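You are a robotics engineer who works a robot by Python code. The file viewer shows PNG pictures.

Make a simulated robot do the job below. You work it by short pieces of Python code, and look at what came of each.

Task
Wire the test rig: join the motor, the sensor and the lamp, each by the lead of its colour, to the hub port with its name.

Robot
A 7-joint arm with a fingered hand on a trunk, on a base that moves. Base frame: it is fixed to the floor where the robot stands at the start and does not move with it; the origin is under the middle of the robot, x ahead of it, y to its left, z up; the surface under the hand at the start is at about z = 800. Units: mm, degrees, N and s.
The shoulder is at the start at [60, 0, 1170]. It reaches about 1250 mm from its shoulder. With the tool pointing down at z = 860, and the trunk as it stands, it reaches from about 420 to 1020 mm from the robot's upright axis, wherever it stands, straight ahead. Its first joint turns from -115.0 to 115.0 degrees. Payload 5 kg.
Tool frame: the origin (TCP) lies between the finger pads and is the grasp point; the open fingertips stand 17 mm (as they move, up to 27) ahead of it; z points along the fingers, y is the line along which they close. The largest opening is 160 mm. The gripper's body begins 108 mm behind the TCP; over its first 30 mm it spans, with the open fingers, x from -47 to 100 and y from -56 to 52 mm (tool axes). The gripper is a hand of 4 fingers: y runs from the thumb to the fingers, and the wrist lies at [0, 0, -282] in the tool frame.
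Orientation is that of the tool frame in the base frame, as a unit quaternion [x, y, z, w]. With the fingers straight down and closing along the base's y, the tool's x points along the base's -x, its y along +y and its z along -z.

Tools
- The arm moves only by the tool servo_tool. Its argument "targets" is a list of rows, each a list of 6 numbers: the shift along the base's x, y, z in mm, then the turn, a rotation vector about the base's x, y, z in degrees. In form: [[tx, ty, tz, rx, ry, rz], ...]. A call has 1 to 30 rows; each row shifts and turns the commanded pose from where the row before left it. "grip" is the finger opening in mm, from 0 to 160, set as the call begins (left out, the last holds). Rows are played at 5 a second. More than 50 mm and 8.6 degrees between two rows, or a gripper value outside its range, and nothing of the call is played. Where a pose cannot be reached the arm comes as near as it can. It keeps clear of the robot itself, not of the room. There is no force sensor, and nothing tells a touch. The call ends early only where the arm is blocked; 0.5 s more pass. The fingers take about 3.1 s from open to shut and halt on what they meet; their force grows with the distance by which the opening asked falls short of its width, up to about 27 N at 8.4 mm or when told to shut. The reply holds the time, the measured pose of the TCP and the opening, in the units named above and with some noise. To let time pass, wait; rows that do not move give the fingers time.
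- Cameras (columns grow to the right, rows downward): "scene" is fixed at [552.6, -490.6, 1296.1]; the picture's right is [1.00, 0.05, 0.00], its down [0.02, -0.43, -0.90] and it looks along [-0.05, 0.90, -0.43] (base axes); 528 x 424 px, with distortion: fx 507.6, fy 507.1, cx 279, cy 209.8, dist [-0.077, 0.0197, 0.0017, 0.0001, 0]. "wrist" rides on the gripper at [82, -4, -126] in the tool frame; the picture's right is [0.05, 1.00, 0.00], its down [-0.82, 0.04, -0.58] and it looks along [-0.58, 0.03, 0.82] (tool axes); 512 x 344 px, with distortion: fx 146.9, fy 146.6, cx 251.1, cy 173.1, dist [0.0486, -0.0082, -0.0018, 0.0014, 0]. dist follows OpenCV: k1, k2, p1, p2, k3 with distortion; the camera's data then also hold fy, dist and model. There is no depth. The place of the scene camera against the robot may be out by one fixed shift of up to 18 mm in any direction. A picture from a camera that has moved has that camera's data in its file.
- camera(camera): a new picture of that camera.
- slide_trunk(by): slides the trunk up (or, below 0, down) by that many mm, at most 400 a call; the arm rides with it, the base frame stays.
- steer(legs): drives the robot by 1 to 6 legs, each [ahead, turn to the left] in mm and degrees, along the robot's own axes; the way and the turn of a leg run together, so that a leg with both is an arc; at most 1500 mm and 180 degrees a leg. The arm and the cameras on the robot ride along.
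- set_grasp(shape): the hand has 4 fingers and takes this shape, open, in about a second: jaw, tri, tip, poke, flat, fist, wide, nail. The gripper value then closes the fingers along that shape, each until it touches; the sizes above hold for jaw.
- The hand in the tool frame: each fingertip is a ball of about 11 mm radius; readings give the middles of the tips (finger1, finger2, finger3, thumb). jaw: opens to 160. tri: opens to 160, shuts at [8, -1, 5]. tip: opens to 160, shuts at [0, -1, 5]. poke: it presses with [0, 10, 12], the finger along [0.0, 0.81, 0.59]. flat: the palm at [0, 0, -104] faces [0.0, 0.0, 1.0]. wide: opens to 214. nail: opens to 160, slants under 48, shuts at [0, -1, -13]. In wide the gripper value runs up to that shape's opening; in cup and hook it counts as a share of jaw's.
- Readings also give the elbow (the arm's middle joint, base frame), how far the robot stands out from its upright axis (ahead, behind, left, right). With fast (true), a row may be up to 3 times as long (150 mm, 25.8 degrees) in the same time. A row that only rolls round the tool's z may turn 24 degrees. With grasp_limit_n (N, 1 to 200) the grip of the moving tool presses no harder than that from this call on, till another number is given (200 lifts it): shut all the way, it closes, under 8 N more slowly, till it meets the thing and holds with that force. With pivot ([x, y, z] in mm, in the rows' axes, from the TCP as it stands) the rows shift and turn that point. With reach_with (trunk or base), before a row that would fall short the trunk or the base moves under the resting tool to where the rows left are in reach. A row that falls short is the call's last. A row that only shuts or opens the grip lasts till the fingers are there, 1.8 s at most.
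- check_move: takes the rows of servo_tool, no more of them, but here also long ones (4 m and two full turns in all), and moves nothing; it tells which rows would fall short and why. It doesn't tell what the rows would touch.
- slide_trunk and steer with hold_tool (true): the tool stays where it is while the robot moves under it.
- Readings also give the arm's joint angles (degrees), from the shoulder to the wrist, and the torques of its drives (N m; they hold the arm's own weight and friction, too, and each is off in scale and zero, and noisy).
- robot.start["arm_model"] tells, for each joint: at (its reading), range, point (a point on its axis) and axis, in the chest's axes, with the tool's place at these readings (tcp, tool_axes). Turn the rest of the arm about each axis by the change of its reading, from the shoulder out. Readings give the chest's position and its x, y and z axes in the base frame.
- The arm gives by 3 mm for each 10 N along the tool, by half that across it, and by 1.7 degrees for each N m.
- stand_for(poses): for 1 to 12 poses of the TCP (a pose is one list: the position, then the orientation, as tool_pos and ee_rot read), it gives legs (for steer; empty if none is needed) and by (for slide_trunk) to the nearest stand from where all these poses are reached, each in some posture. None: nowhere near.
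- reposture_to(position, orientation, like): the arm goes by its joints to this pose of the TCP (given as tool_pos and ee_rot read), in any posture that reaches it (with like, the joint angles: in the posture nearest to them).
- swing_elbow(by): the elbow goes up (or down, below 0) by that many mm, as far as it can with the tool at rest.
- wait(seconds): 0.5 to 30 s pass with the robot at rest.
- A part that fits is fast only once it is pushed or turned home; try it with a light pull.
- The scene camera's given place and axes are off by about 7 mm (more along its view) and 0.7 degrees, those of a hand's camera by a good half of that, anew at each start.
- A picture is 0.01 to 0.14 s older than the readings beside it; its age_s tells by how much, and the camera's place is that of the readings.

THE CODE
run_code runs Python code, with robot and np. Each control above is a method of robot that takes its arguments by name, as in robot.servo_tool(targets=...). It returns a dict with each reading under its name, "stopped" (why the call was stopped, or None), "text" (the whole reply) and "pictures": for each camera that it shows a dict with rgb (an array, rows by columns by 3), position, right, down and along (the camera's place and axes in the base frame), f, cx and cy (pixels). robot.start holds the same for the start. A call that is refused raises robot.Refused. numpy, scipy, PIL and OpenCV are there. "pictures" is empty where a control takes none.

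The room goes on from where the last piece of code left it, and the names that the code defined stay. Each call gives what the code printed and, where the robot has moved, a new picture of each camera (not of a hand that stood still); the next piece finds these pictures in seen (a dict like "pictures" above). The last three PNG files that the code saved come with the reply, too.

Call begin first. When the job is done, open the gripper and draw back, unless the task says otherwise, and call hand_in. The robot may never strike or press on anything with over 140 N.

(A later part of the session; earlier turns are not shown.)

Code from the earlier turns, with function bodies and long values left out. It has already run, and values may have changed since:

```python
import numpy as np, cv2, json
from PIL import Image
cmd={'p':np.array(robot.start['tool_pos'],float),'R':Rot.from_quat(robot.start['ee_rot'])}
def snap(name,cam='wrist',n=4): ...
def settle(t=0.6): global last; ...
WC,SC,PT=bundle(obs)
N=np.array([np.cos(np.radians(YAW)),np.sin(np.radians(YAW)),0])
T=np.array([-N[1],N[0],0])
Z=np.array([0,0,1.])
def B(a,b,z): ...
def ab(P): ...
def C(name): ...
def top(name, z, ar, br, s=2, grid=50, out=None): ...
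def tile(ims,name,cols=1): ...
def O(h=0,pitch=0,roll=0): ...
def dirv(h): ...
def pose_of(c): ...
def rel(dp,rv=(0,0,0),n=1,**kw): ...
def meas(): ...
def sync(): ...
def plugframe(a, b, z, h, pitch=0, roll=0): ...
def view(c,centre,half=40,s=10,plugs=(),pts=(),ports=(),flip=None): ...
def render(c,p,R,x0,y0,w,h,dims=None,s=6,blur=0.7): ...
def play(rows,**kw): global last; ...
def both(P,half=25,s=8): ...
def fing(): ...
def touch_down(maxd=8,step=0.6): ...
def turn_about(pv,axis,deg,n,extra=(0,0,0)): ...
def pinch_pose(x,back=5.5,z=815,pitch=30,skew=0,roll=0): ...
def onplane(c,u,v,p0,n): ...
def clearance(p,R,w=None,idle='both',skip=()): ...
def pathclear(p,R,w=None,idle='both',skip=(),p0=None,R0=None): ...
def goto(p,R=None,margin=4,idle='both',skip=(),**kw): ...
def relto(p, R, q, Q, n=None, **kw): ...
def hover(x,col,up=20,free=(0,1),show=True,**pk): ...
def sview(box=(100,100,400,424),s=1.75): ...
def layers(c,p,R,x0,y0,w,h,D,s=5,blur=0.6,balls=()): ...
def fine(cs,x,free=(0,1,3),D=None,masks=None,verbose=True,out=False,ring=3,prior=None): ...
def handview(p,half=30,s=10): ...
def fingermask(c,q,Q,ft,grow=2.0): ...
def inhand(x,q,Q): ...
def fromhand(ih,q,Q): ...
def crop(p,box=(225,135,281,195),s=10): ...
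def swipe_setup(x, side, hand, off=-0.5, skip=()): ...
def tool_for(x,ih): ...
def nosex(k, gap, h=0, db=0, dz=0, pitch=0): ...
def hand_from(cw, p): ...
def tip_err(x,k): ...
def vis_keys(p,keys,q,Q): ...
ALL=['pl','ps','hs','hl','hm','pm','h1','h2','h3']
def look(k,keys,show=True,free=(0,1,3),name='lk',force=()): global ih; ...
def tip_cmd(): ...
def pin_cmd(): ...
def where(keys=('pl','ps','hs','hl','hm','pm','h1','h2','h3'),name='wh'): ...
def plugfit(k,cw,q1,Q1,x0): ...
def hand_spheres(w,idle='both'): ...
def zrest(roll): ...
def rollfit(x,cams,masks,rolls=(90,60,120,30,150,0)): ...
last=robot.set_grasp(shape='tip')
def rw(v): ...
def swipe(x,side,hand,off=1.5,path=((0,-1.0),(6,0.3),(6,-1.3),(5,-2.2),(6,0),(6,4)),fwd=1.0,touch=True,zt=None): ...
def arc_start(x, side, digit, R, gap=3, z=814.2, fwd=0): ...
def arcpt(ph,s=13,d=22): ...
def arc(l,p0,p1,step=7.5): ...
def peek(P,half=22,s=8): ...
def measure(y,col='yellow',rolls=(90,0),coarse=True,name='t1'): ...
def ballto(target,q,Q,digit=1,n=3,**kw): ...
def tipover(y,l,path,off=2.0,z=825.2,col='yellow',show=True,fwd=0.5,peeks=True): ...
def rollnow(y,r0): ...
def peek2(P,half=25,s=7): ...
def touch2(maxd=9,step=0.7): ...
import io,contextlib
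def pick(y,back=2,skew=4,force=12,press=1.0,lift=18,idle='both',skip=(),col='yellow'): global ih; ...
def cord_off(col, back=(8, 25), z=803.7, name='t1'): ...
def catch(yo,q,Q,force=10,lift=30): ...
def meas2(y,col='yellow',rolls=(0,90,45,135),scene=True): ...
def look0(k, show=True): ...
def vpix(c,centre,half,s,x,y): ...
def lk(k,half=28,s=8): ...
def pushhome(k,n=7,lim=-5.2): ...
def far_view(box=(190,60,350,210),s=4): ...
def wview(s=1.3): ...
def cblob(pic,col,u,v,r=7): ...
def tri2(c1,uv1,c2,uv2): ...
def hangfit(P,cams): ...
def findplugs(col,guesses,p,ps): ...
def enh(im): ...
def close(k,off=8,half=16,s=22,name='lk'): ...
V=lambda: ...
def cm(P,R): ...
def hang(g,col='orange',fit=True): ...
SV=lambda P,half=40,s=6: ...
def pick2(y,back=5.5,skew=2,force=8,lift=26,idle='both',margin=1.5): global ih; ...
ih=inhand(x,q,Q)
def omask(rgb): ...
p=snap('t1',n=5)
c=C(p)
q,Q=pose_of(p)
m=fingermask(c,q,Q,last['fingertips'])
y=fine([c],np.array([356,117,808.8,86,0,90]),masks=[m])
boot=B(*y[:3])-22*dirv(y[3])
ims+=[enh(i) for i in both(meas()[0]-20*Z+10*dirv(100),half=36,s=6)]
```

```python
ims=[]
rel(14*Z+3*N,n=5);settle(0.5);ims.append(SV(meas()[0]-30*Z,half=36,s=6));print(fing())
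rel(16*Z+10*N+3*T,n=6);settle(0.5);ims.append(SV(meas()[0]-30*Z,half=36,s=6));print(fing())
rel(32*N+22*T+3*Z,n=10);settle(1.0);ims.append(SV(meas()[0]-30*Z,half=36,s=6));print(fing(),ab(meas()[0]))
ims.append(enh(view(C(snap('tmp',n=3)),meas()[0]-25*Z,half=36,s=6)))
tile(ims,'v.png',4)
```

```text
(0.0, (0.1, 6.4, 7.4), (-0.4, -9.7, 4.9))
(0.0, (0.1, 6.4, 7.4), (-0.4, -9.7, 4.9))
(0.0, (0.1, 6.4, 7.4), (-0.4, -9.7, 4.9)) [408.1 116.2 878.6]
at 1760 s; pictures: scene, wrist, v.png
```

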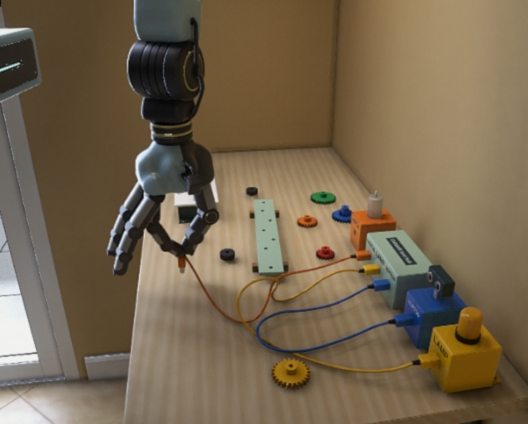

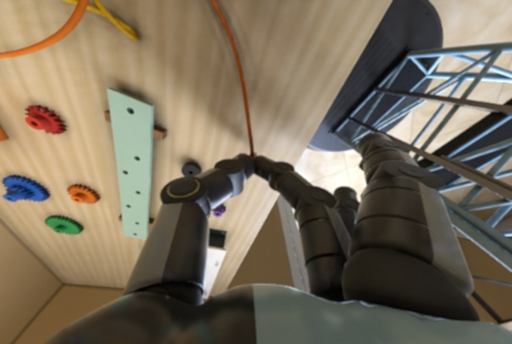

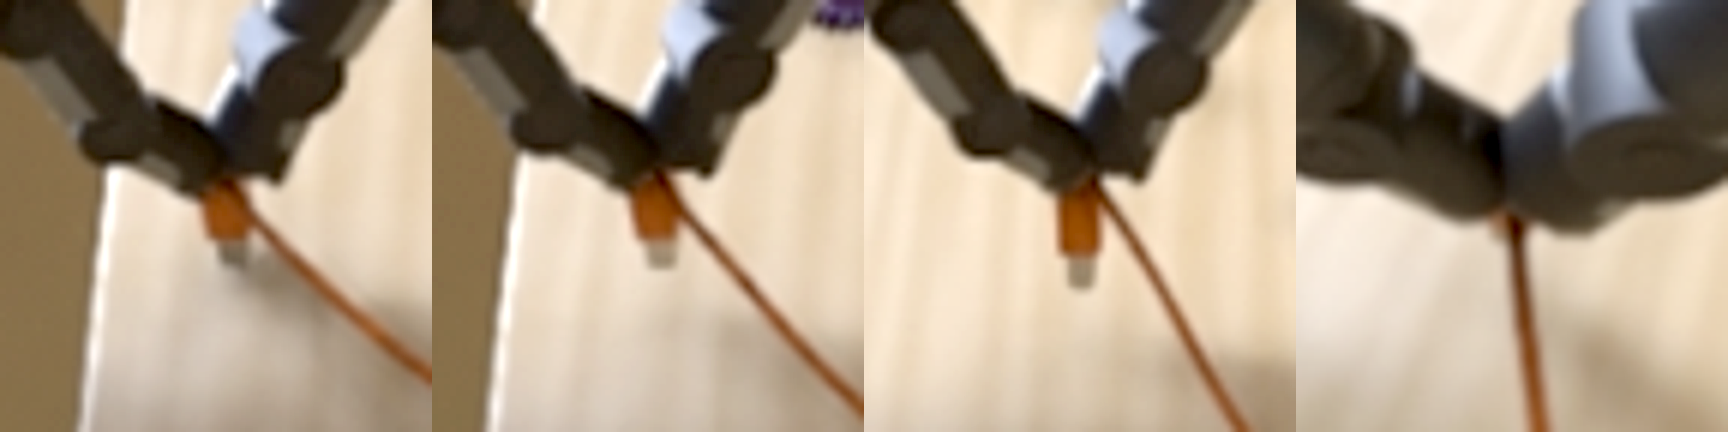

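```python
goto(B(402,128,872),O(128),idle='in',step=4,astep=3,it=0);settle(1.5);print(fing())
q,Q=meas();ps=snap('tmps','scene',8);p=snap('t1',n=3)
g=q+8*dirv(128)-32*Z
res=[]
for h in range(0,180,20):
    f=io.StringIO()
    with contextlib.redirect_stdout(f): x=fine([C(ps)],np.array([*ab(g),h,-88,0]),free=(0,2,4,5),masks=[fingermask(C(ps),q,Q,last['fingertips'])])
    R_=plugframe(*x)[1];n=ab(R_.apply([0,0,1]));res.append((float(f.getvalue().split()[-1]),round(np.degrees(np.arctan2(n[1],n[0]))%180),x.round(1).tolist()))
res.sort();[print(r) for r in res[:5]]
tile([enh(view(C(ps),g,half=22,s=14)),view(C(ps),g,half=22,s=14,plugs=[plugframe(*res[0][2])]),enh(view(C(p),g,half=30,s=10))],'v.png',3)
```

```text
at [402.2 127.5 873. ] err [ 0.2 -0.5  1. ] [-0.   0.3 -0.3] w 0.0 q [-47.5, 49.5, -12.5, 140.6, -46.6, -13.4, -145.7] t 1761.9
(0.0, (0.1, 6.4, 7.4), (-0.4, -9.7, 4.9))
(0.11, 16, [395.1, 133.4, 844.5, 20.0, -94.7, 4.0])
(0.18, 1, [396.5, 133.4, 844.6, 0.0, -94.7, -0.6])
(0.25, 136, [392.4, 133.4, 841.6, 100.0, -95.8, -36.0])
(0.27, 135, [392.6, 133.4, 840.8, 120.0, -88.1, -15.0])
(0.34, 175, [398.4, 133.4, 844.1, 160.0, -82.8, -14.6])
at 1763 s; pictures: scene, wrist, v.png
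```

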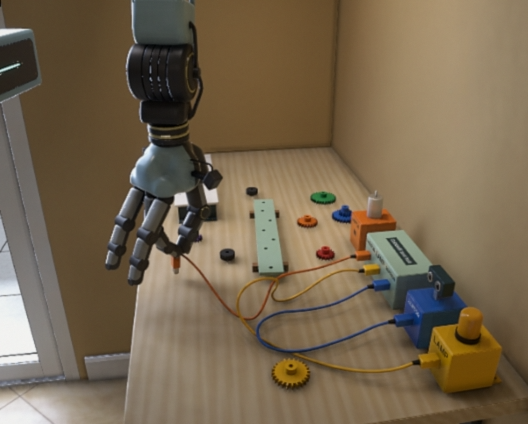

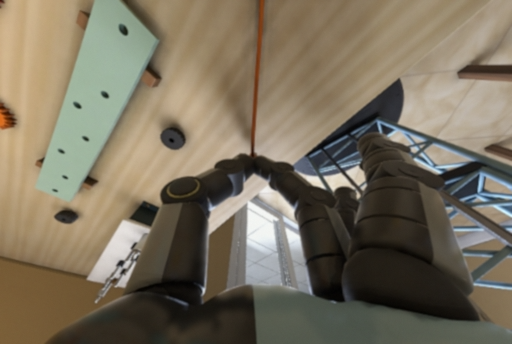

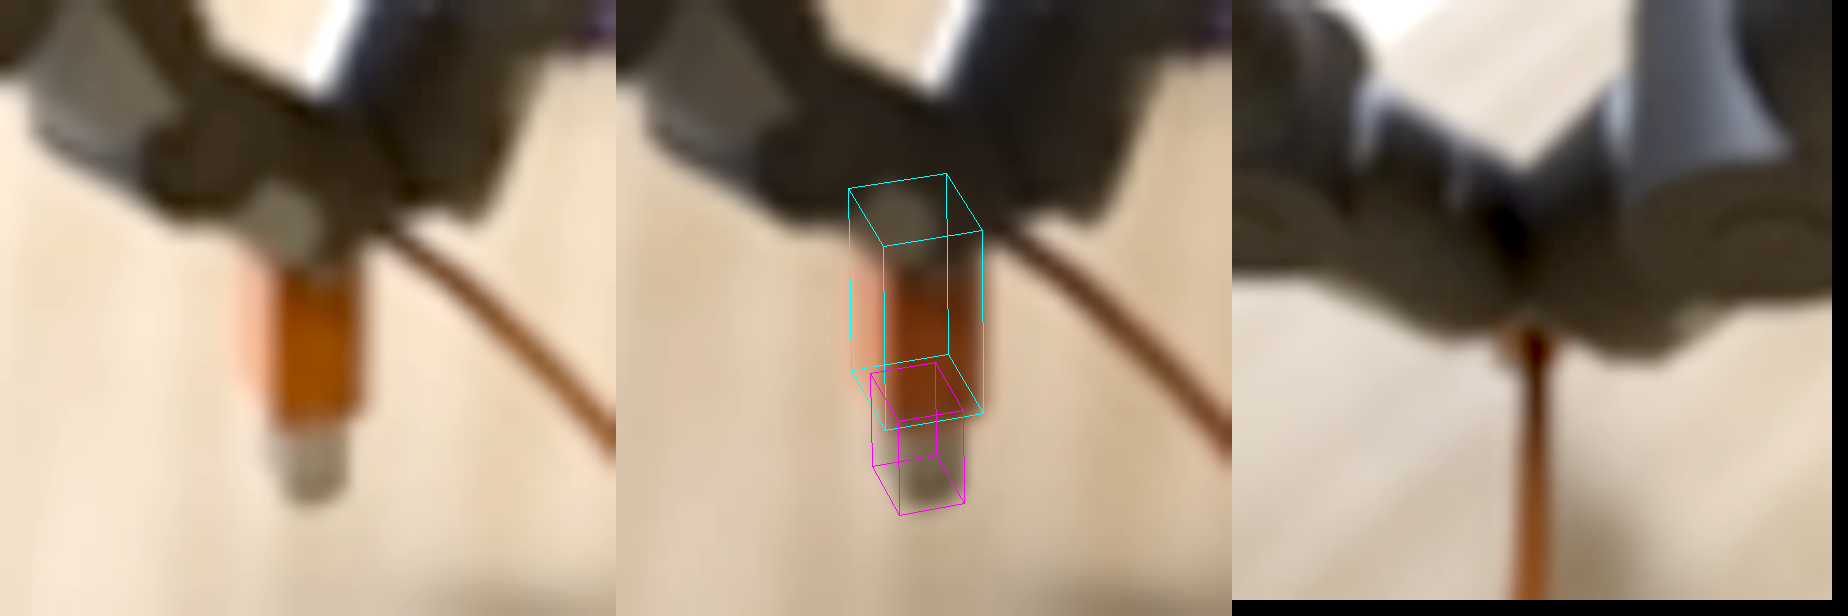

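```python
ims=[];D=dirv(14)
SV2=lambda:enh(view(C(snap('tmps','scene',3)),B(420,135,822),half=32,s=6.5 and 6))
rel(-17.5*Z-6*T-4*N,n=8);settle(0.8);ims.append(SV2())
h0=0;z0=0
for h_,z_ in [(18,3.5),(33,9),(45,17)]:
    rel((h_-h0)*D-(z_-z0)*Z,n=6);h0,z0=h_,z_;settle(0.5);ims.append(SV2())
print(ab(meas()[0]),fing())
tile(ims,'v.png',4)
```

```text
[441.4 132.1 838.2] (0.0, (0.0, 6.7, 7.8), (-0.2, -8.7, 3.8))
at 1773 s; pictures: scene, wrist, v.png
```

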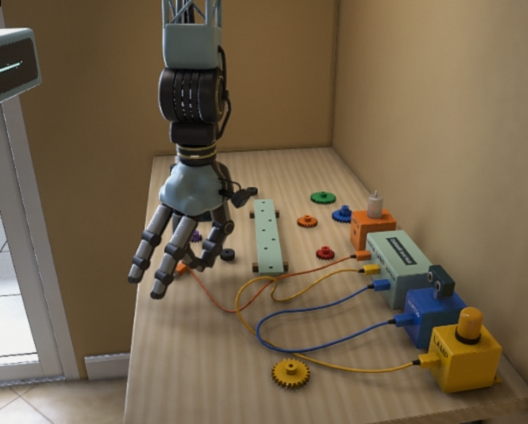

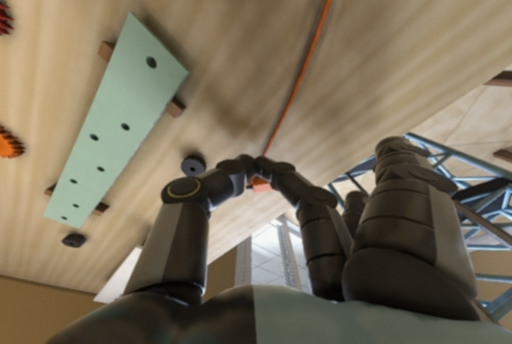

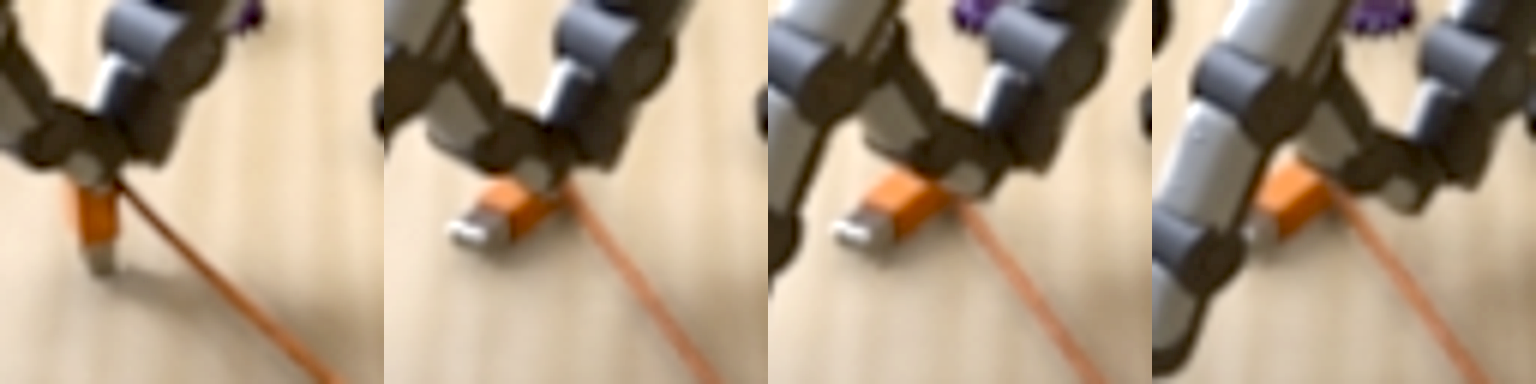

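```python
rel(25*Z,n=3);rel([0,0,0],grip=30);settle(0.8)
goto(B(412,128,852),O(120),idle='out');settle(0.6)
p=snap('t1',n=6);c=C(p);q,Q=pose_of(p);m=fingermask(c,q,Q,last['fingertips']);ps=snap('tmps','scene',6)
tile([top('t1',807,(360,460),(85,185),s=6,grid=10),enh(view(C(ps),B(405,135,807),half=25,s=12))],'v.png',2)
```

```text
at [413.3 126.5 851.5] err [ 1.3 -1.5 -0.5] [-0.   0.2  0.1] w 29.5 q [-46.1, 52.6, -11.6, 138.2, -43.4, -13.7, -141.4] t 1780.7
at 1781 s; pictures: scene, wrist, v.png
```

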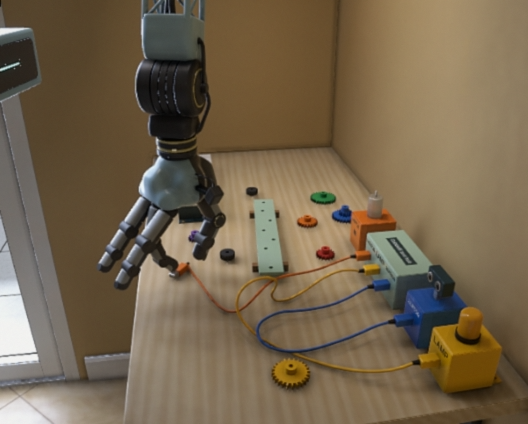

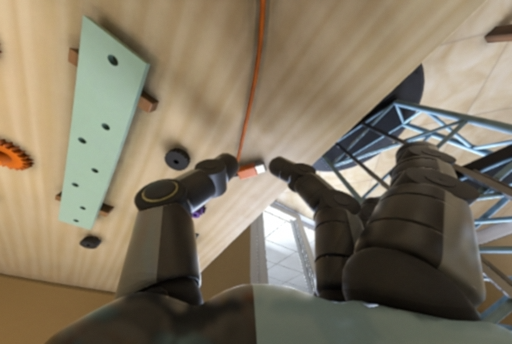

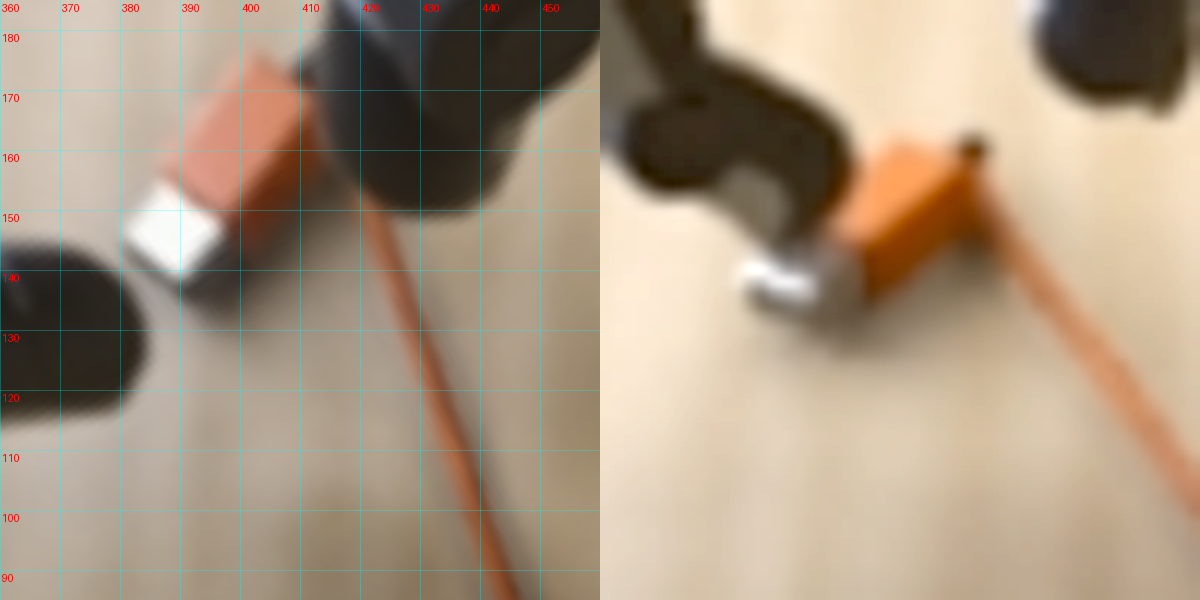

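```python
y=fine([c,C(ps)],np.array([401,158,807.3,230,0,0]),masks=[m,fingermask(C(ps),q,Q,last['fingertips'])])
y9=fine([c,C(ps)],np.array([401,158,808.8,230,0,90]),masks=[m,fingermask(C(ps),q,Q,last['fingertips'])])
boot=B(*y[:3])-22*dirv(y[3]);print('boot',ab(boot))
rel(20*Z,n=2);rel([0,0,0],grip=84);settle(1.5);print(last['fingertips'])
R=O(60,0,-3);f2=np.array(last['fingertips'][1])
def tcp_for(ang,rad,z): return boot*[1,1,0]+rad*dirv(ang)+z*Z-R.apply(f2)
for ang in (260,230,200,170,140):
    P=tcp_for(ang,44,814.5);print(ang,ab(P),'thumb',ab(P+R.apply(last['fingertips'][3])),clearance(P,R,idle='out')[:3])
goto(tcp_for(260,44,840),R,idle='out');settle(0.6)
p=snap('t1',n=4);top('t1',807,(340,520),(50,230),s=4,grid=25).save('v.png')
```

```text
fine [400.3 158.1 807.3 234.7   0.    0.   25.   15.   12.   12.5  12.    8.    9.5] cost/px 0.54
fine [403.  155.3 808.8 235.8   0.   90.   25.   15.   12.   12.5  12.    8.    9.5] cost/px 0.60
boot [413.1 176.  807.3]
[[30.3, 124.8, -15.0], [0.2, 52.0, 6.4], [-29.9, 125.2, -14.6], [-0.5, -53.7, 4.3]]
260 [450.2 107.1 823.6] thumb [497.1  80.6 822.1] [(2.9, 'table', 'finger'), (16.8, 'board0', 'thumb'), (73.3, 'bk1', 'finger')]
230 [429.6 116.7 823.6] thumb [476.5  90.2 822.1] [(2.9, 'table', 'finger'), (27.7, 'board0', 'thumb'), (72.9, 'bk1', 'thumb')]
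200 [416.5 135.4 823.6] thumb [463.4 108.9 822.1] [(2.9, 'table', 'finger'), (36.0, 'board0', 'thumb'), (57.1, 'bk1', 'thumb')]
170 [414.5 158.1 823.6] thumb [461.4 131.6 822.1] [(2.9, 'table', 'finger'), (36.5, 'bk1', 'thumb'), (37.8, 'board0', 'thumb')]
140 [424.1 178.7 823.6] thumb [471.  152.2 822.1] [(2.9, 'table', 'finger'), (13.9, 'bk1', 'thumb'), (29.1, 'board0', 'thumb')]
at [450.9 106.6 847.7] err [ 0.7 -0.5 -1.4] [-0.2  0.  -0. ] w 83.3 q [-38.2, 52.4, -6.5, 135.7, -15.5, -10.1, -113.5] t 1788.8
at 1789 s; pictures: scene, wrist, v.png
```

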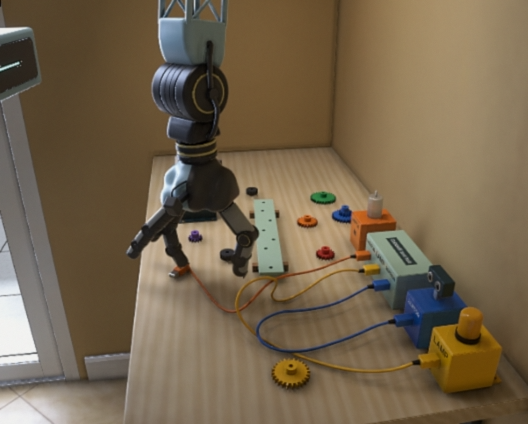

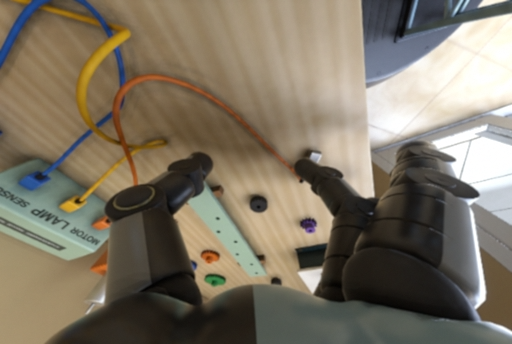

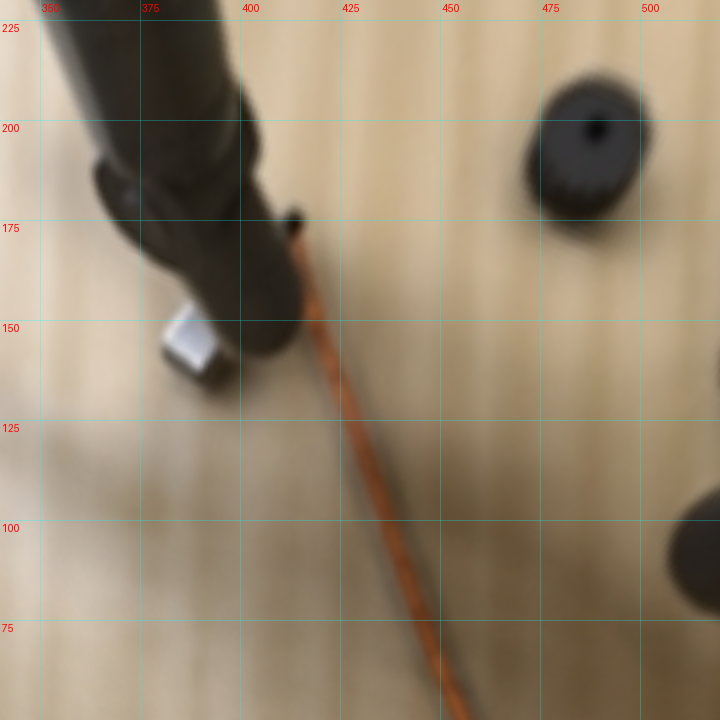

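```python
goto(tcp_for(262,43,814.5),R,idle='out',step=6,margin=1);settle(0.5)
TV=lambda:(snap('tmp',n=2),top('tmp',807,(350,460),(115,235),s=3.9,grid=25))[1]
ims=[TV()];print(fing())
a0=262
for a1 in (235,205,175):
    rows=[]
    for an in np.linspace(a0,a1,7)[1:]:
        rows.append(list(tcp_for(an,42,814.5)-(cmd['p']+np.sum([r_[:3] for r_ in rows],0) if rows else cmd['p']))+[0,0,0])
    play(rows);settle(0.5);a0=a1;ims.append(TV())
tile(ims,'v.png',4)
```

```text
at [450.9 107.7 823.8] err [-0.9 -0.2  0.2] [ 0.2  0.1 -0. ] w 83.3 q [-38.1, 55.8, -6.5, 134.3, -15.6, -12.4, -113.2] t 1791.3
(83.3, (0.2, 52.0, 6.4), (-0.5, -53.7, 4.3))
at 1798 s; pictures: scene, wrist, v.png
```

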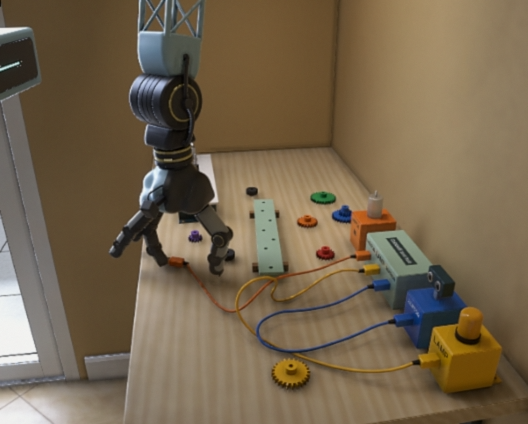

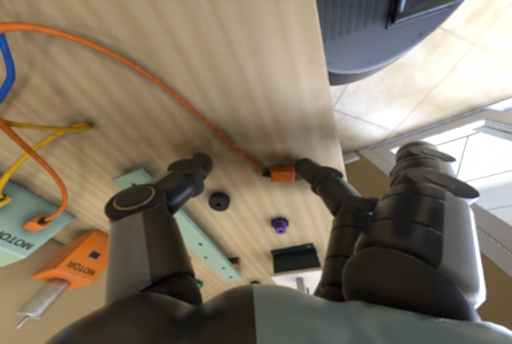

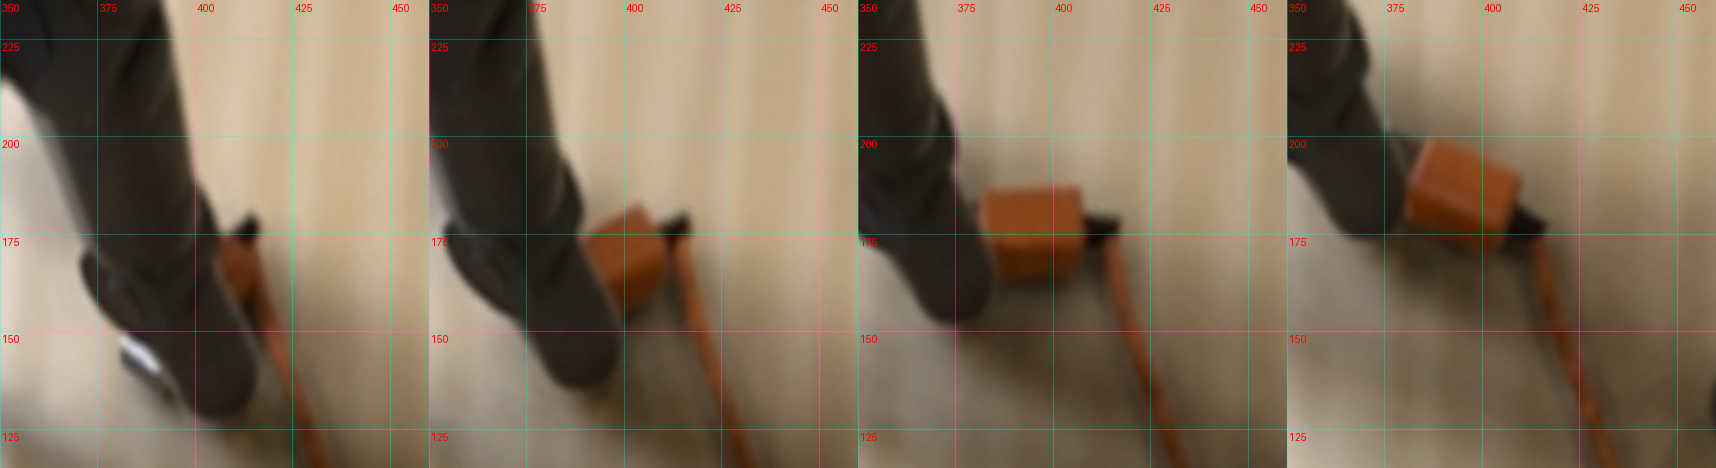

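```python
boot=B(415,177,807.3);print(clearance(tcp_for(135,42,814.5),R,idle='out')[:3])
ims=[]
for a1 in (155,136):
    rows=[];pp=cmd['p'].copy()
    for an in np.linspace(a0,a1,6)[1:]:
        t_=tcp_for(an,42,814.5);rows.append(list(t_-pp)+[0,0,0]);pp=t_
    play(rows);settle(0.5);a0=a1;ims.append(TV())
rel(-3*dirv(45),n=1);rel(35*Z,n=4);rel([0,0,0],grip=30);settle(1.5)
goto(B(410,190,848),O(112),idle='out');settle(0.6)
p=snap('t1',n=6);c=C(p);q,Q=pose_of(p);m=fingermask(c,q,Q,last['fingertips'])
y=fine([c],np.array([407,197,807.3,112,0,0]),masks=[m])
ims+=[top('t1',807,(350,460),(135,255),s=3.9,grid=25),view(c,B(*y[:3]),half=23,s=10,plugs=[plugframe(*y)])]
tile(ims,'v.png',4)
```

```text
[(2.9, 'table', 'finger'), (9.7, 'bk1', 'thumb'), (23.9, 'board0', 'thumb')]
at [409.5 189.4 848.5] err [-0.5 -0.6  0.5] [ 0.1 -0.2 -0. ] w 29.5 q [-50.0, 52.2, -7.0, 135.4, -35.6, -9.4, -134.0] t 1810.3
fine [406.8 196.1 807.3 116.3   0.    0.   25.   15.   12.   12.5  12.    8.    9.5] cost/px 0.47
at 1811 s; pictures: scene, wrist, v.png
```

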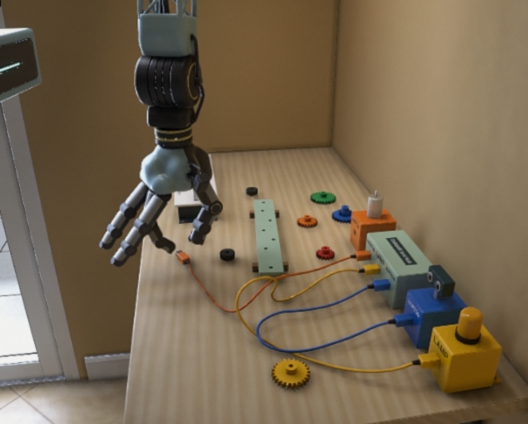

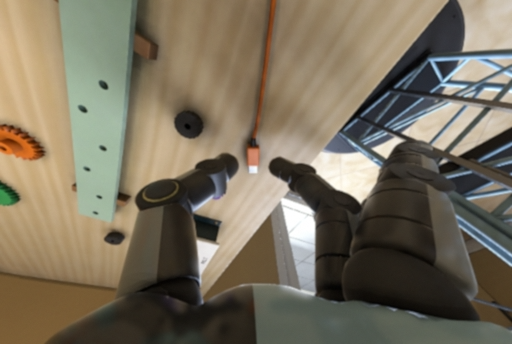

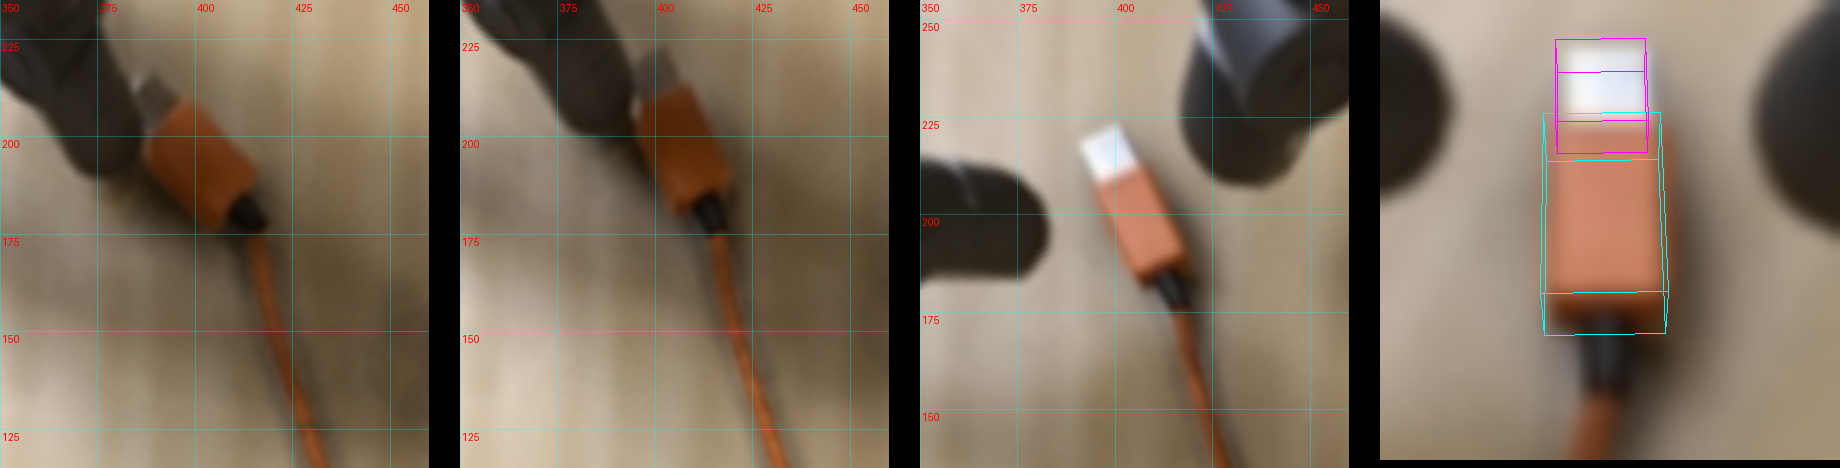

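```python
x=pick2(y,back=6.0,skew=1.5,lift=30)
```

```text
[(20.2, 'bk1', 'thumb'), (36.3, 'purple', 'thumb'), (56.7, 'board0', 'thumb')]
at [407.8 191.1 837.7] err [-1.3  0.6  0.7] [0.2 0.4 0.1] w 29.5 q [-50.5, 53.8, -7.4, 134.5, -38.6, -10.2, -136.7] t 1811.5
fine [408.  196.1 807.3 116.3   0.    0.   25.   15.   12.   12.5  12.    8.    9.5] cost/px 0.57
fine [406.7 194.9 807.3 116.3   0.    0.   25.   15.   12.   12.5  12.    8.    9.5] cost/px 0.58
inhand before [-7.2 -2.3 13.6]
touch after 6.3 [409.5 190.3 818.2] (30.2, (-0.5, 26.0, 6.8), (0.1, -27.0, 3.8))
[408.9 190.2 817.7] (30.9, (-0.3, 25.6, 6.4), (0.6, -28.4, 4.3)) [0.27, -29.6, -2.09, -0.08, 0.01, -0.08, -0.18]
(12.9, (-0.2, 11.1, 5.7), (-1.2, -21.1, 4.1))
(12.3, (-0.4, 13.1, 6.3), (-1.2, -21.1, 4.1))
fine [406.3 196.5 834.1 113.5   0.    0.   25.   15.   12.   12.5  12.    8.    9.5] cost/px 0.97
inhand [-6.9 -0.5 11.5] skew 4.3
at 1824 s; pictures: scene, wrist, v.png
```

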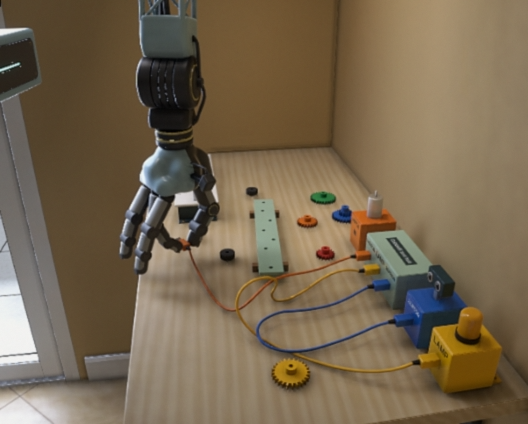

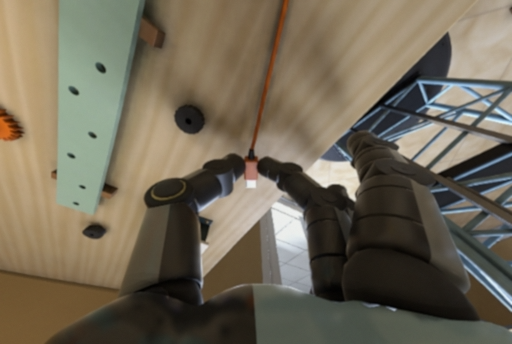

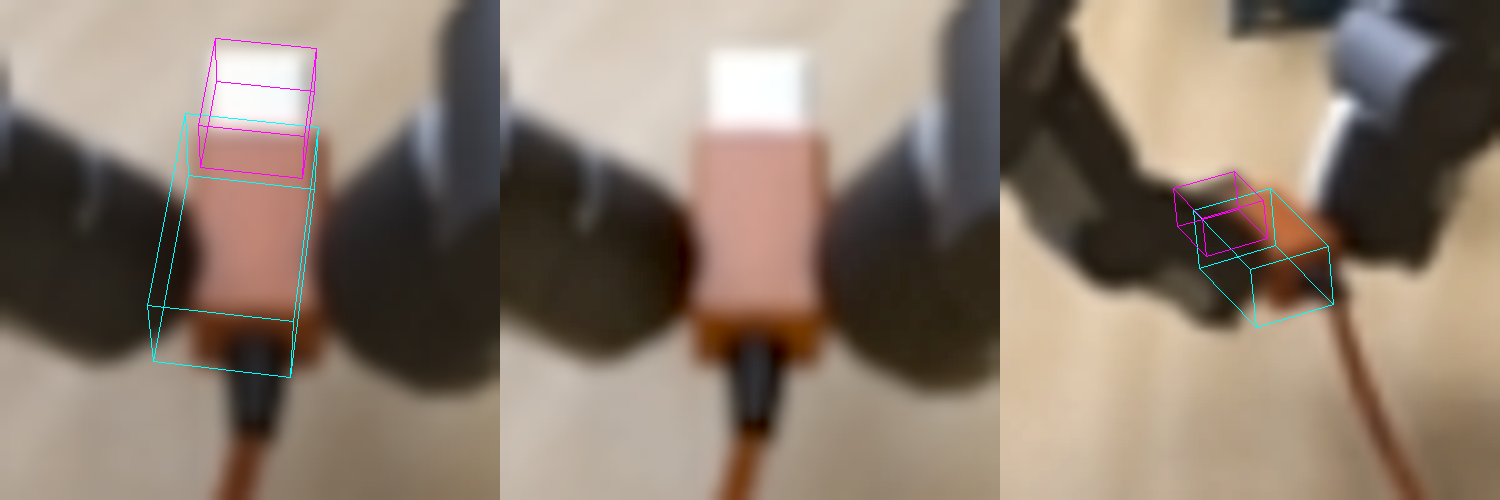

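```python
def refit(hs=(-3,0),ys=(-3.7,),xs=(-6.5,)):
    global ih
    p=snap('g1',n=6);c=C(p);q,Q=pose_of(p);m=fingermask(c,q,Q,last['fingertips']);hh=(Q*O(0).inv()).as_rotvec(degrees=True)[2];best=None
    for s_ in hs:
        for y_ in ys:
            for x_ in xs:
                f=io.StringIO()
                with contextlib.redirect_stdout(f): x=fine([c],np.array([*ab(q+Q.apply([x_,y_,11.5])),hh-s_,0,0]),masks=[m])
                cst=float(f.getvalue().split()[-1]);print(cst,inhand(x,q,Q)[0],'skew %.1f'%(hh-x[3]))
                if best is None or cst<best[0]: best=(cst,x)
    x=best[1];ih=inhand(x,q,Q);return view(c,B(*x[:3]),half=22,s=11,plugs=[plugframe(*x)])
im0=refit()
ims=[]
for P_,h_ in [((430,190,905),100),((510,185,925),65),((590,185,915),30)]:
    goto(B(*P_),O(h_),idle='in',step=12,astep=5,it=0);settle(0.5);ims.append(sview(box=(130,170,400,394),s=2.0));print(fing())
tile(ims,'v.png',3);im0.save('t.png')
```

```text
0.53 [-7.3 -2.7 11.5] skew -2.8
0.53 [-7.3 -2.7 11.5] skew -2.8
at [429.8 190.1 905.7] err [-0.2  0.1  0.7] [-0.3  0.1 -0.1] w 12.3 q [-41.4, 43.9, 0.5, 135.6, -34.6, 0.9, -126.6] t 1826.2
(12.3, (-0.4, 13.1, 6.3), (-1.2, -21.1, 4.1))
at [509.6 185.9 924.1] err [-0.4  0.9 -0.9] [-0.  -0.1 -0. ] w 12.3 q [-32.8, 43.4, 4.6, 127.1, -18.8, 10.0, -113.4] t 1828.5
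(12.3, (-0.4, 13.1, 6.3), (-1.2, -21.1, 4.1))
at [592.1 181.5 916.7] err [ 2.1 -3.5  1.7] [ 0.2 -0.1  0.3] w 12.3 q [-32.0, 46.9, 1.4, 116.6, -3.0, 16.2, -97.4] t 1831.3
(12.3, (-0.4, 13.1, 6.3), (-1.2, -21.1, 4.1))
at 1832 s; pictures: scene, wrist, v.png, t.png
```

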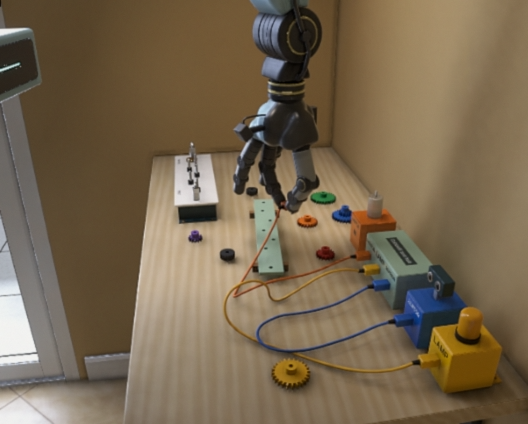

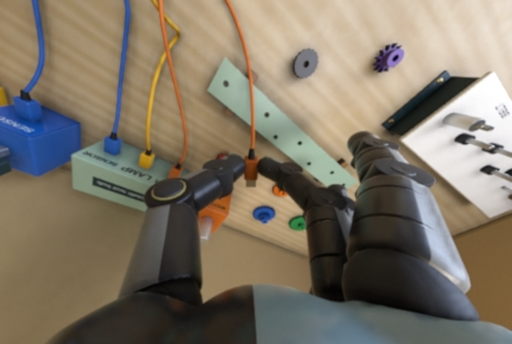

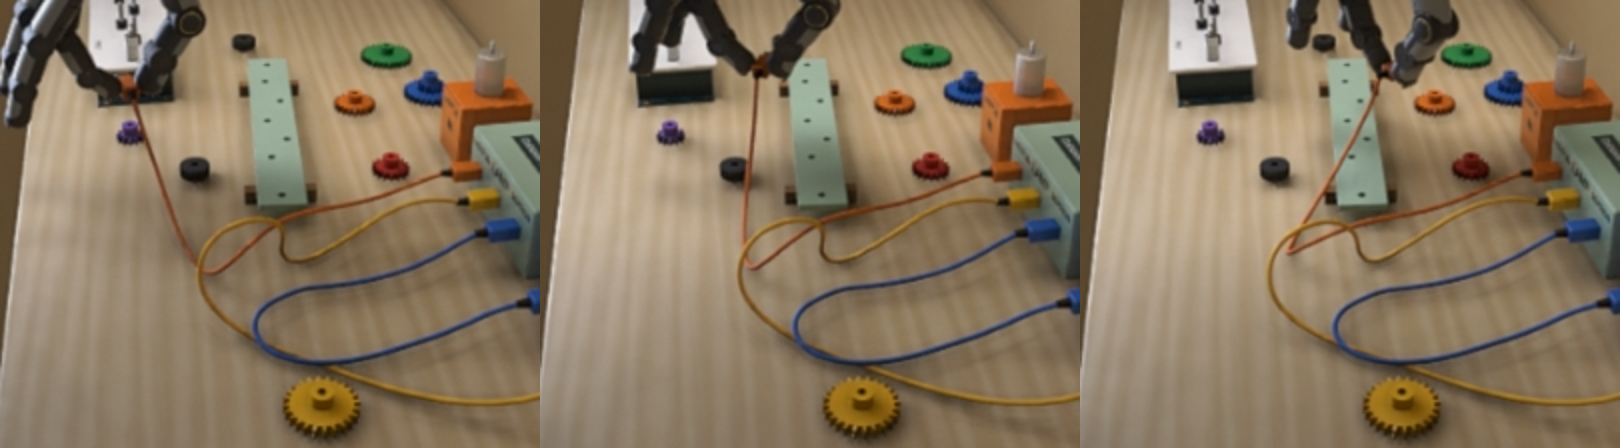

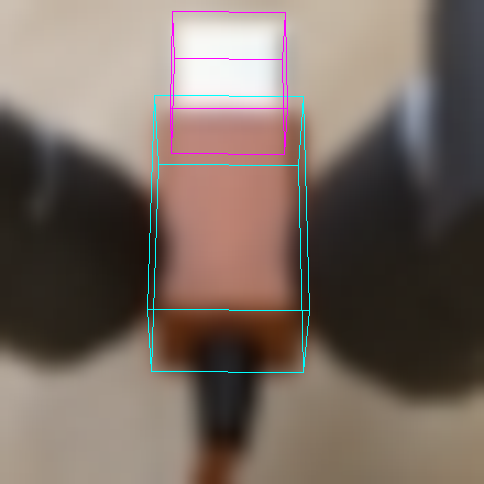

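```python
k='pm'
for g,h in [(12,2),(0,2),(-7,2),(-7,5)]:
    Pt,Rt=tool_for(nosex(k,g,h),ih);print(g,h,ab(Pt),clearance(Pt,Rt,idle='in')[:4],ab(Pt+Rt.apply(last['fingertips'][2])))
Pt,Rt=tool_for(nosex(k,12,1.5),ih)
goto(B(650,190,885),O(8),idle='in',step=12,astep=5);goto(Pt+Z*14-8*N,Rt,idle='in',step=10);goto(Pt,Rt,idle='in',margin=1,step=6);settle(0.6)
xa=look(k,ALL)
```

```text
12 2 [682.8 192.4 846.4] [(7.4, 'red', 'thumb'), (8.4, 'bgear', 'idleI'), (10.5, 'ogear', 'idleI'), (28.4, 'table', 'thumb')] [713.8 286.8 841.8]
0 2 [694.8 192.4 846.4] [(2.6, 'bgear', 'idleI'), (10.0, 'red', 'thumb'), (10.5, 'ogear', 'idleI'), (18.8, 'motor', 'thumb')] [725.8 286.8 841.8]
-7 2 [701.8 192.4 846.4] [(1.0, 'bgear', 'idleI'), (10.5, 'ogear', 'idleI'), (11.8, 'motor', 'thumb'), (13.9, 'red', 'thumb')] [732.8 286.8 841.8]
-7 5 [701.7 190.7 846.4] [(2.1, 'bgear', 'idleI'), (10.4, 'motor', 'thumb'), (10.5, 'ogear', 'idleI'), (14.5, 'red', 'thumb')] [727.8 286.6 841.8]
at [649.9 189.8 885.2] err [-0.1 -0.2  0.2] [ 0.2 -0.  -0.1] w 12.3 q [-34.3, 53.1, -2.9, 106.8, 7.1, 20.2, -85.1] t 1835.1
at [674.4 192.3 860.3] err [-0.4 -0.4 -0.1] [0.1 0.1 0.1] w 12.3 q [-35.0, 57.0, -4.5, 101.8, 10.4, 21.8, -79.0] t 1836.7
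at [681.9 193.1 846. ] err [-0.9  0.4 -0.4] [-0.   0.  -0.4] w 12.3 q [-34.7, 58.8, -4.4, 99.9, 10.5, 21.8, -78.6] t 1838.2
['ps', 'hs', 'pm', 'h3'] res 0.02 hand [680.5 192.7 847.3] read [681.7 192.3 846. ] h -1.7 idle [712.9 286.6 842.6] 
  rigid tip [-14.3  -0.2   0.8] h 1.2  fitted tip [-15.2  -0.2   0.8] h 1.3 inhand [-6.4 -2.9 11.5] (12.3, (-0.4, 13.1, 6.3), (-1.2, -21.1, 4.1)) [0.14, -43.0, -1.78, -5.88, -0.04, 0.04, 0.05]
at 1839 s; pictures: scene, wrist, v.png
```

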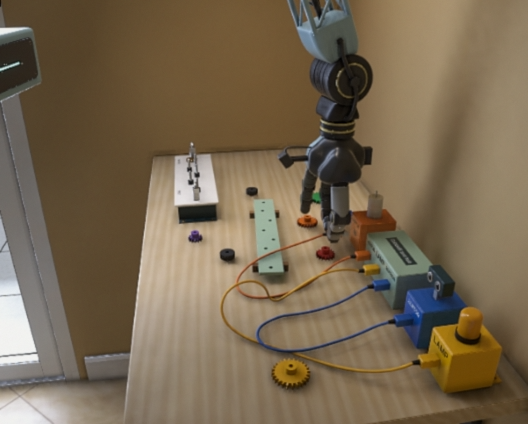

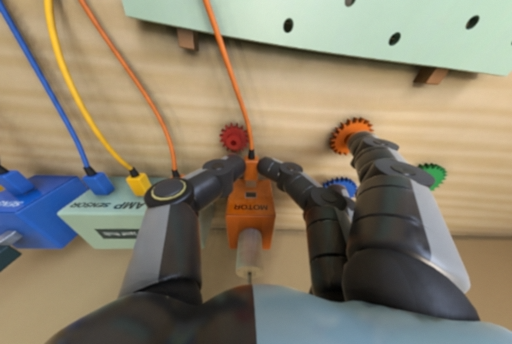

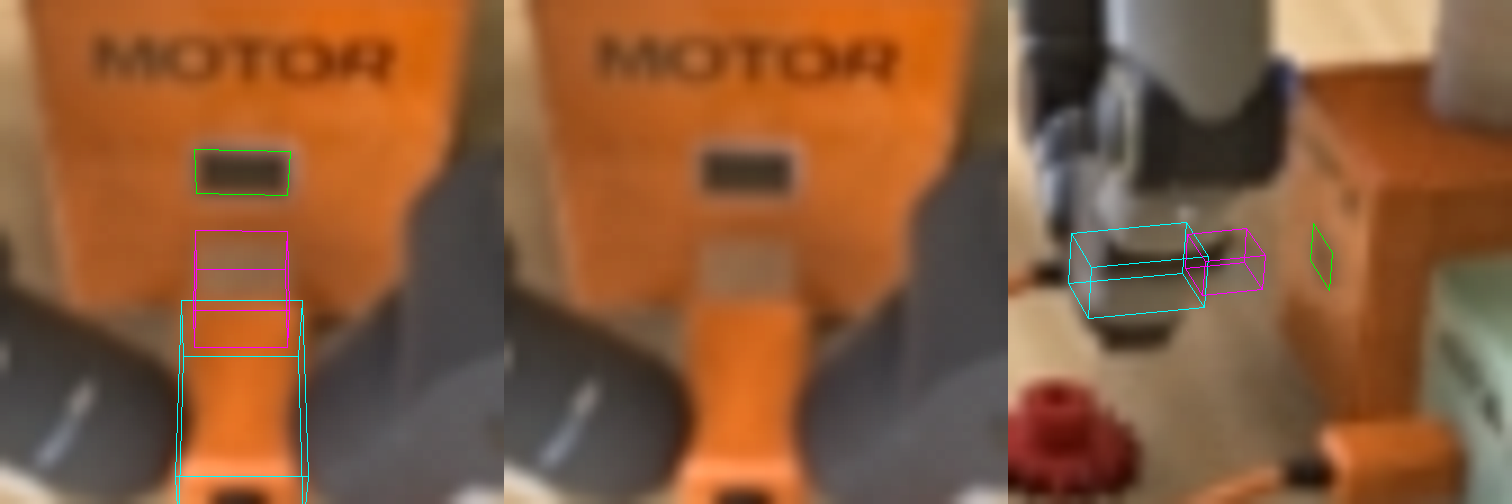

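```python
rel(12.3*N-0.3*Z,n=4);settle(0.6)
xa=look(k,ALL,show=False)
im=close(k)
tile([im,enh(view(C('lk'),PT[k]-8*N,half=16,s=22,plugs=[plugframe(*xa)],ports=[k]))],'v.png',2)
```

```text
['hs', 'hl', 'pm'] res 0.00 hand [693.3 193.6 844.1] read [693.6 193.3 844.4] h -1.8 idle [725.9 287.5 839.6] 
  rigid tip [-1.5  0.7 -2.3] h 1.0  fitted tip [-2.4  1.1 -2.3] h 1.7 inhand [-6.4 -2.7 11.5] (12.3, (-0.4, 13.1, 6.3), (-1.2, -21.1, 4.1)) [-0.24, -42.99, -1.22, -6.52, -0.06, -0.04, -0.06]
read [693.6 193.3 844.4] (12.3, (-0.4, 13.1, 6.3), (-1.2, -21.1, 4.1)) [-0.24, -42.99, -1.22, -6.52, -0.06, -0.04, -0.06]
at 1841 s; pictures: scene, wrist, v.png
```

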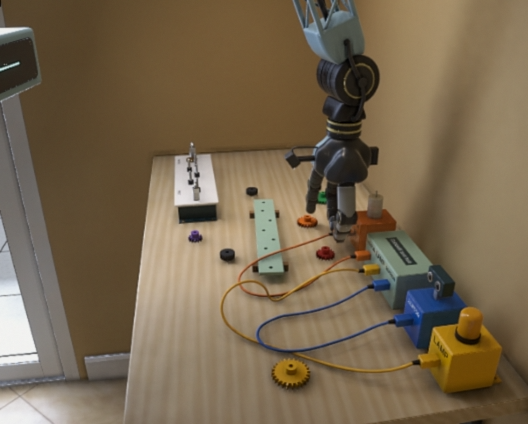

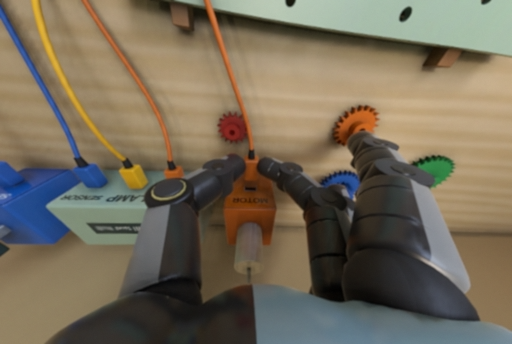

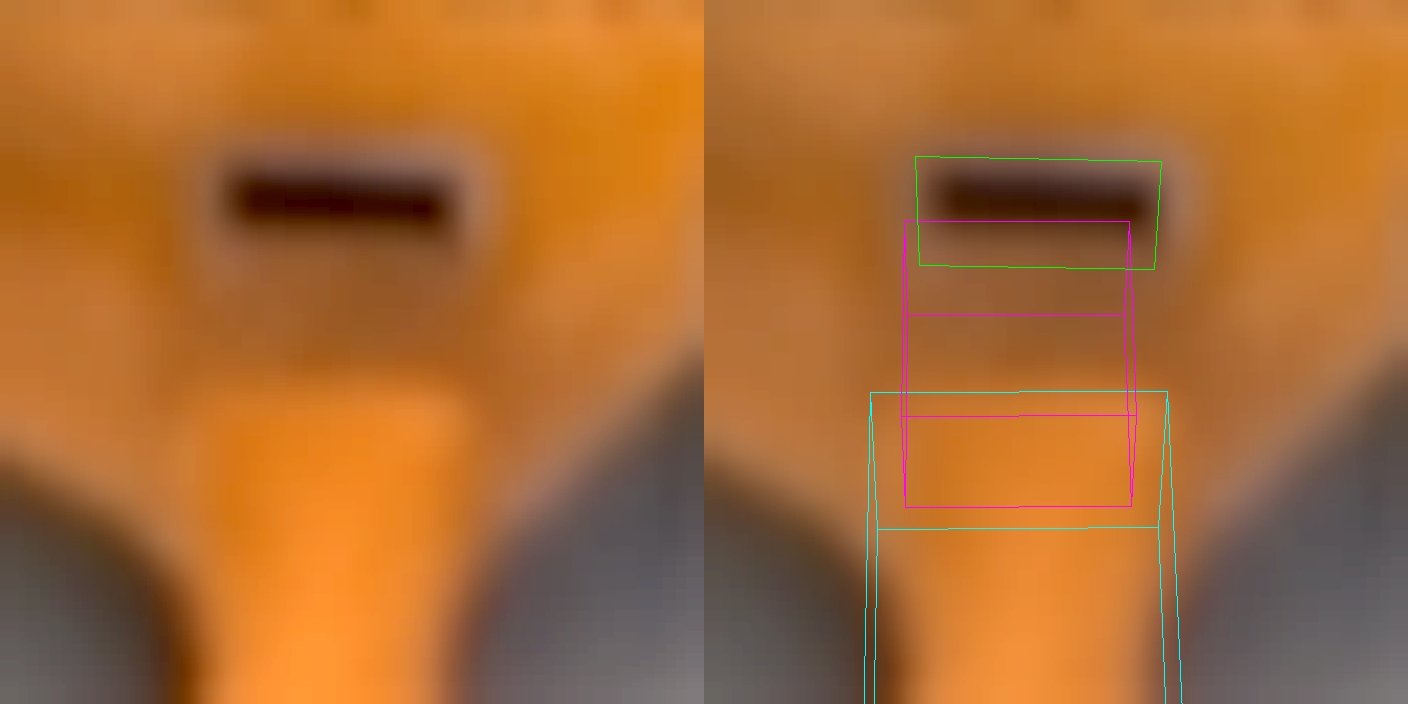

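```python
ims=[]
rel(-0.7*T+1.5*Z,n=2);settle(0.5);ims.append(close(k,half=20,s=10))
for i in range(5):
    rel(2.1*N,n=2);settle(0.5);ims.append(close(k,half=20,s=10))
    if last['joint torques'][5]<-1.4: break
q,Q=meas();print('idle',ab(q+Q.apply(last['fingertips'][2])))
tile(ims,'v.png',3)
```

```text
read [695.7 192.4 847.3] (12.3, (-0.4, 13.1, 6.3), (-1.2, -21.1, 4.1)) [-1.03, -44.2, -1.47, -5.38, -0.04, 0.01, -0.14]
read [697.5 193.3 847.8] (12.3, (-0.4, 13.1, 6.3), (-1.2, -21.1, 4.1)) [0.47, -43.01, -2.23, -7.17, 0.16, 0.09, -0.07]
read [699.3 192.1 848.8] (12.3, (-0.4, 13.1, 6.3), (-1.2, -21.1, 4.1)) [-0.39, -44.44, -1.97, -7.76, -0.17, -0.63, -0.2]
read [701.1 192.7 848.1] (12.3, (-0.4, 13.1, 6.3), (-1.2, -21.1, 4.1)) [0.47, -43.96, -1.27, -8.39, -0.06, -0.97, -0.1]
read [703.3 192.4 847.2] (12.3, (-0.4, 13.1, 6.3), (-1.2, -21.1, 4.1)) [1.18, -44.46, -3.05, -8.33, -0.26, -1.38, -0.45]
read [702.3 192.  848. ] (12.3, (-0.4, 13.1, 6.3), (-0.2, -19.7, 4.1)) [0.47, -44.48, -2.06, -8.95, -0.17, -1.17, -0.23]
idle [735.8 286.4 843.3]
at 1848 s; pictures: scene, wrist, v.png
```

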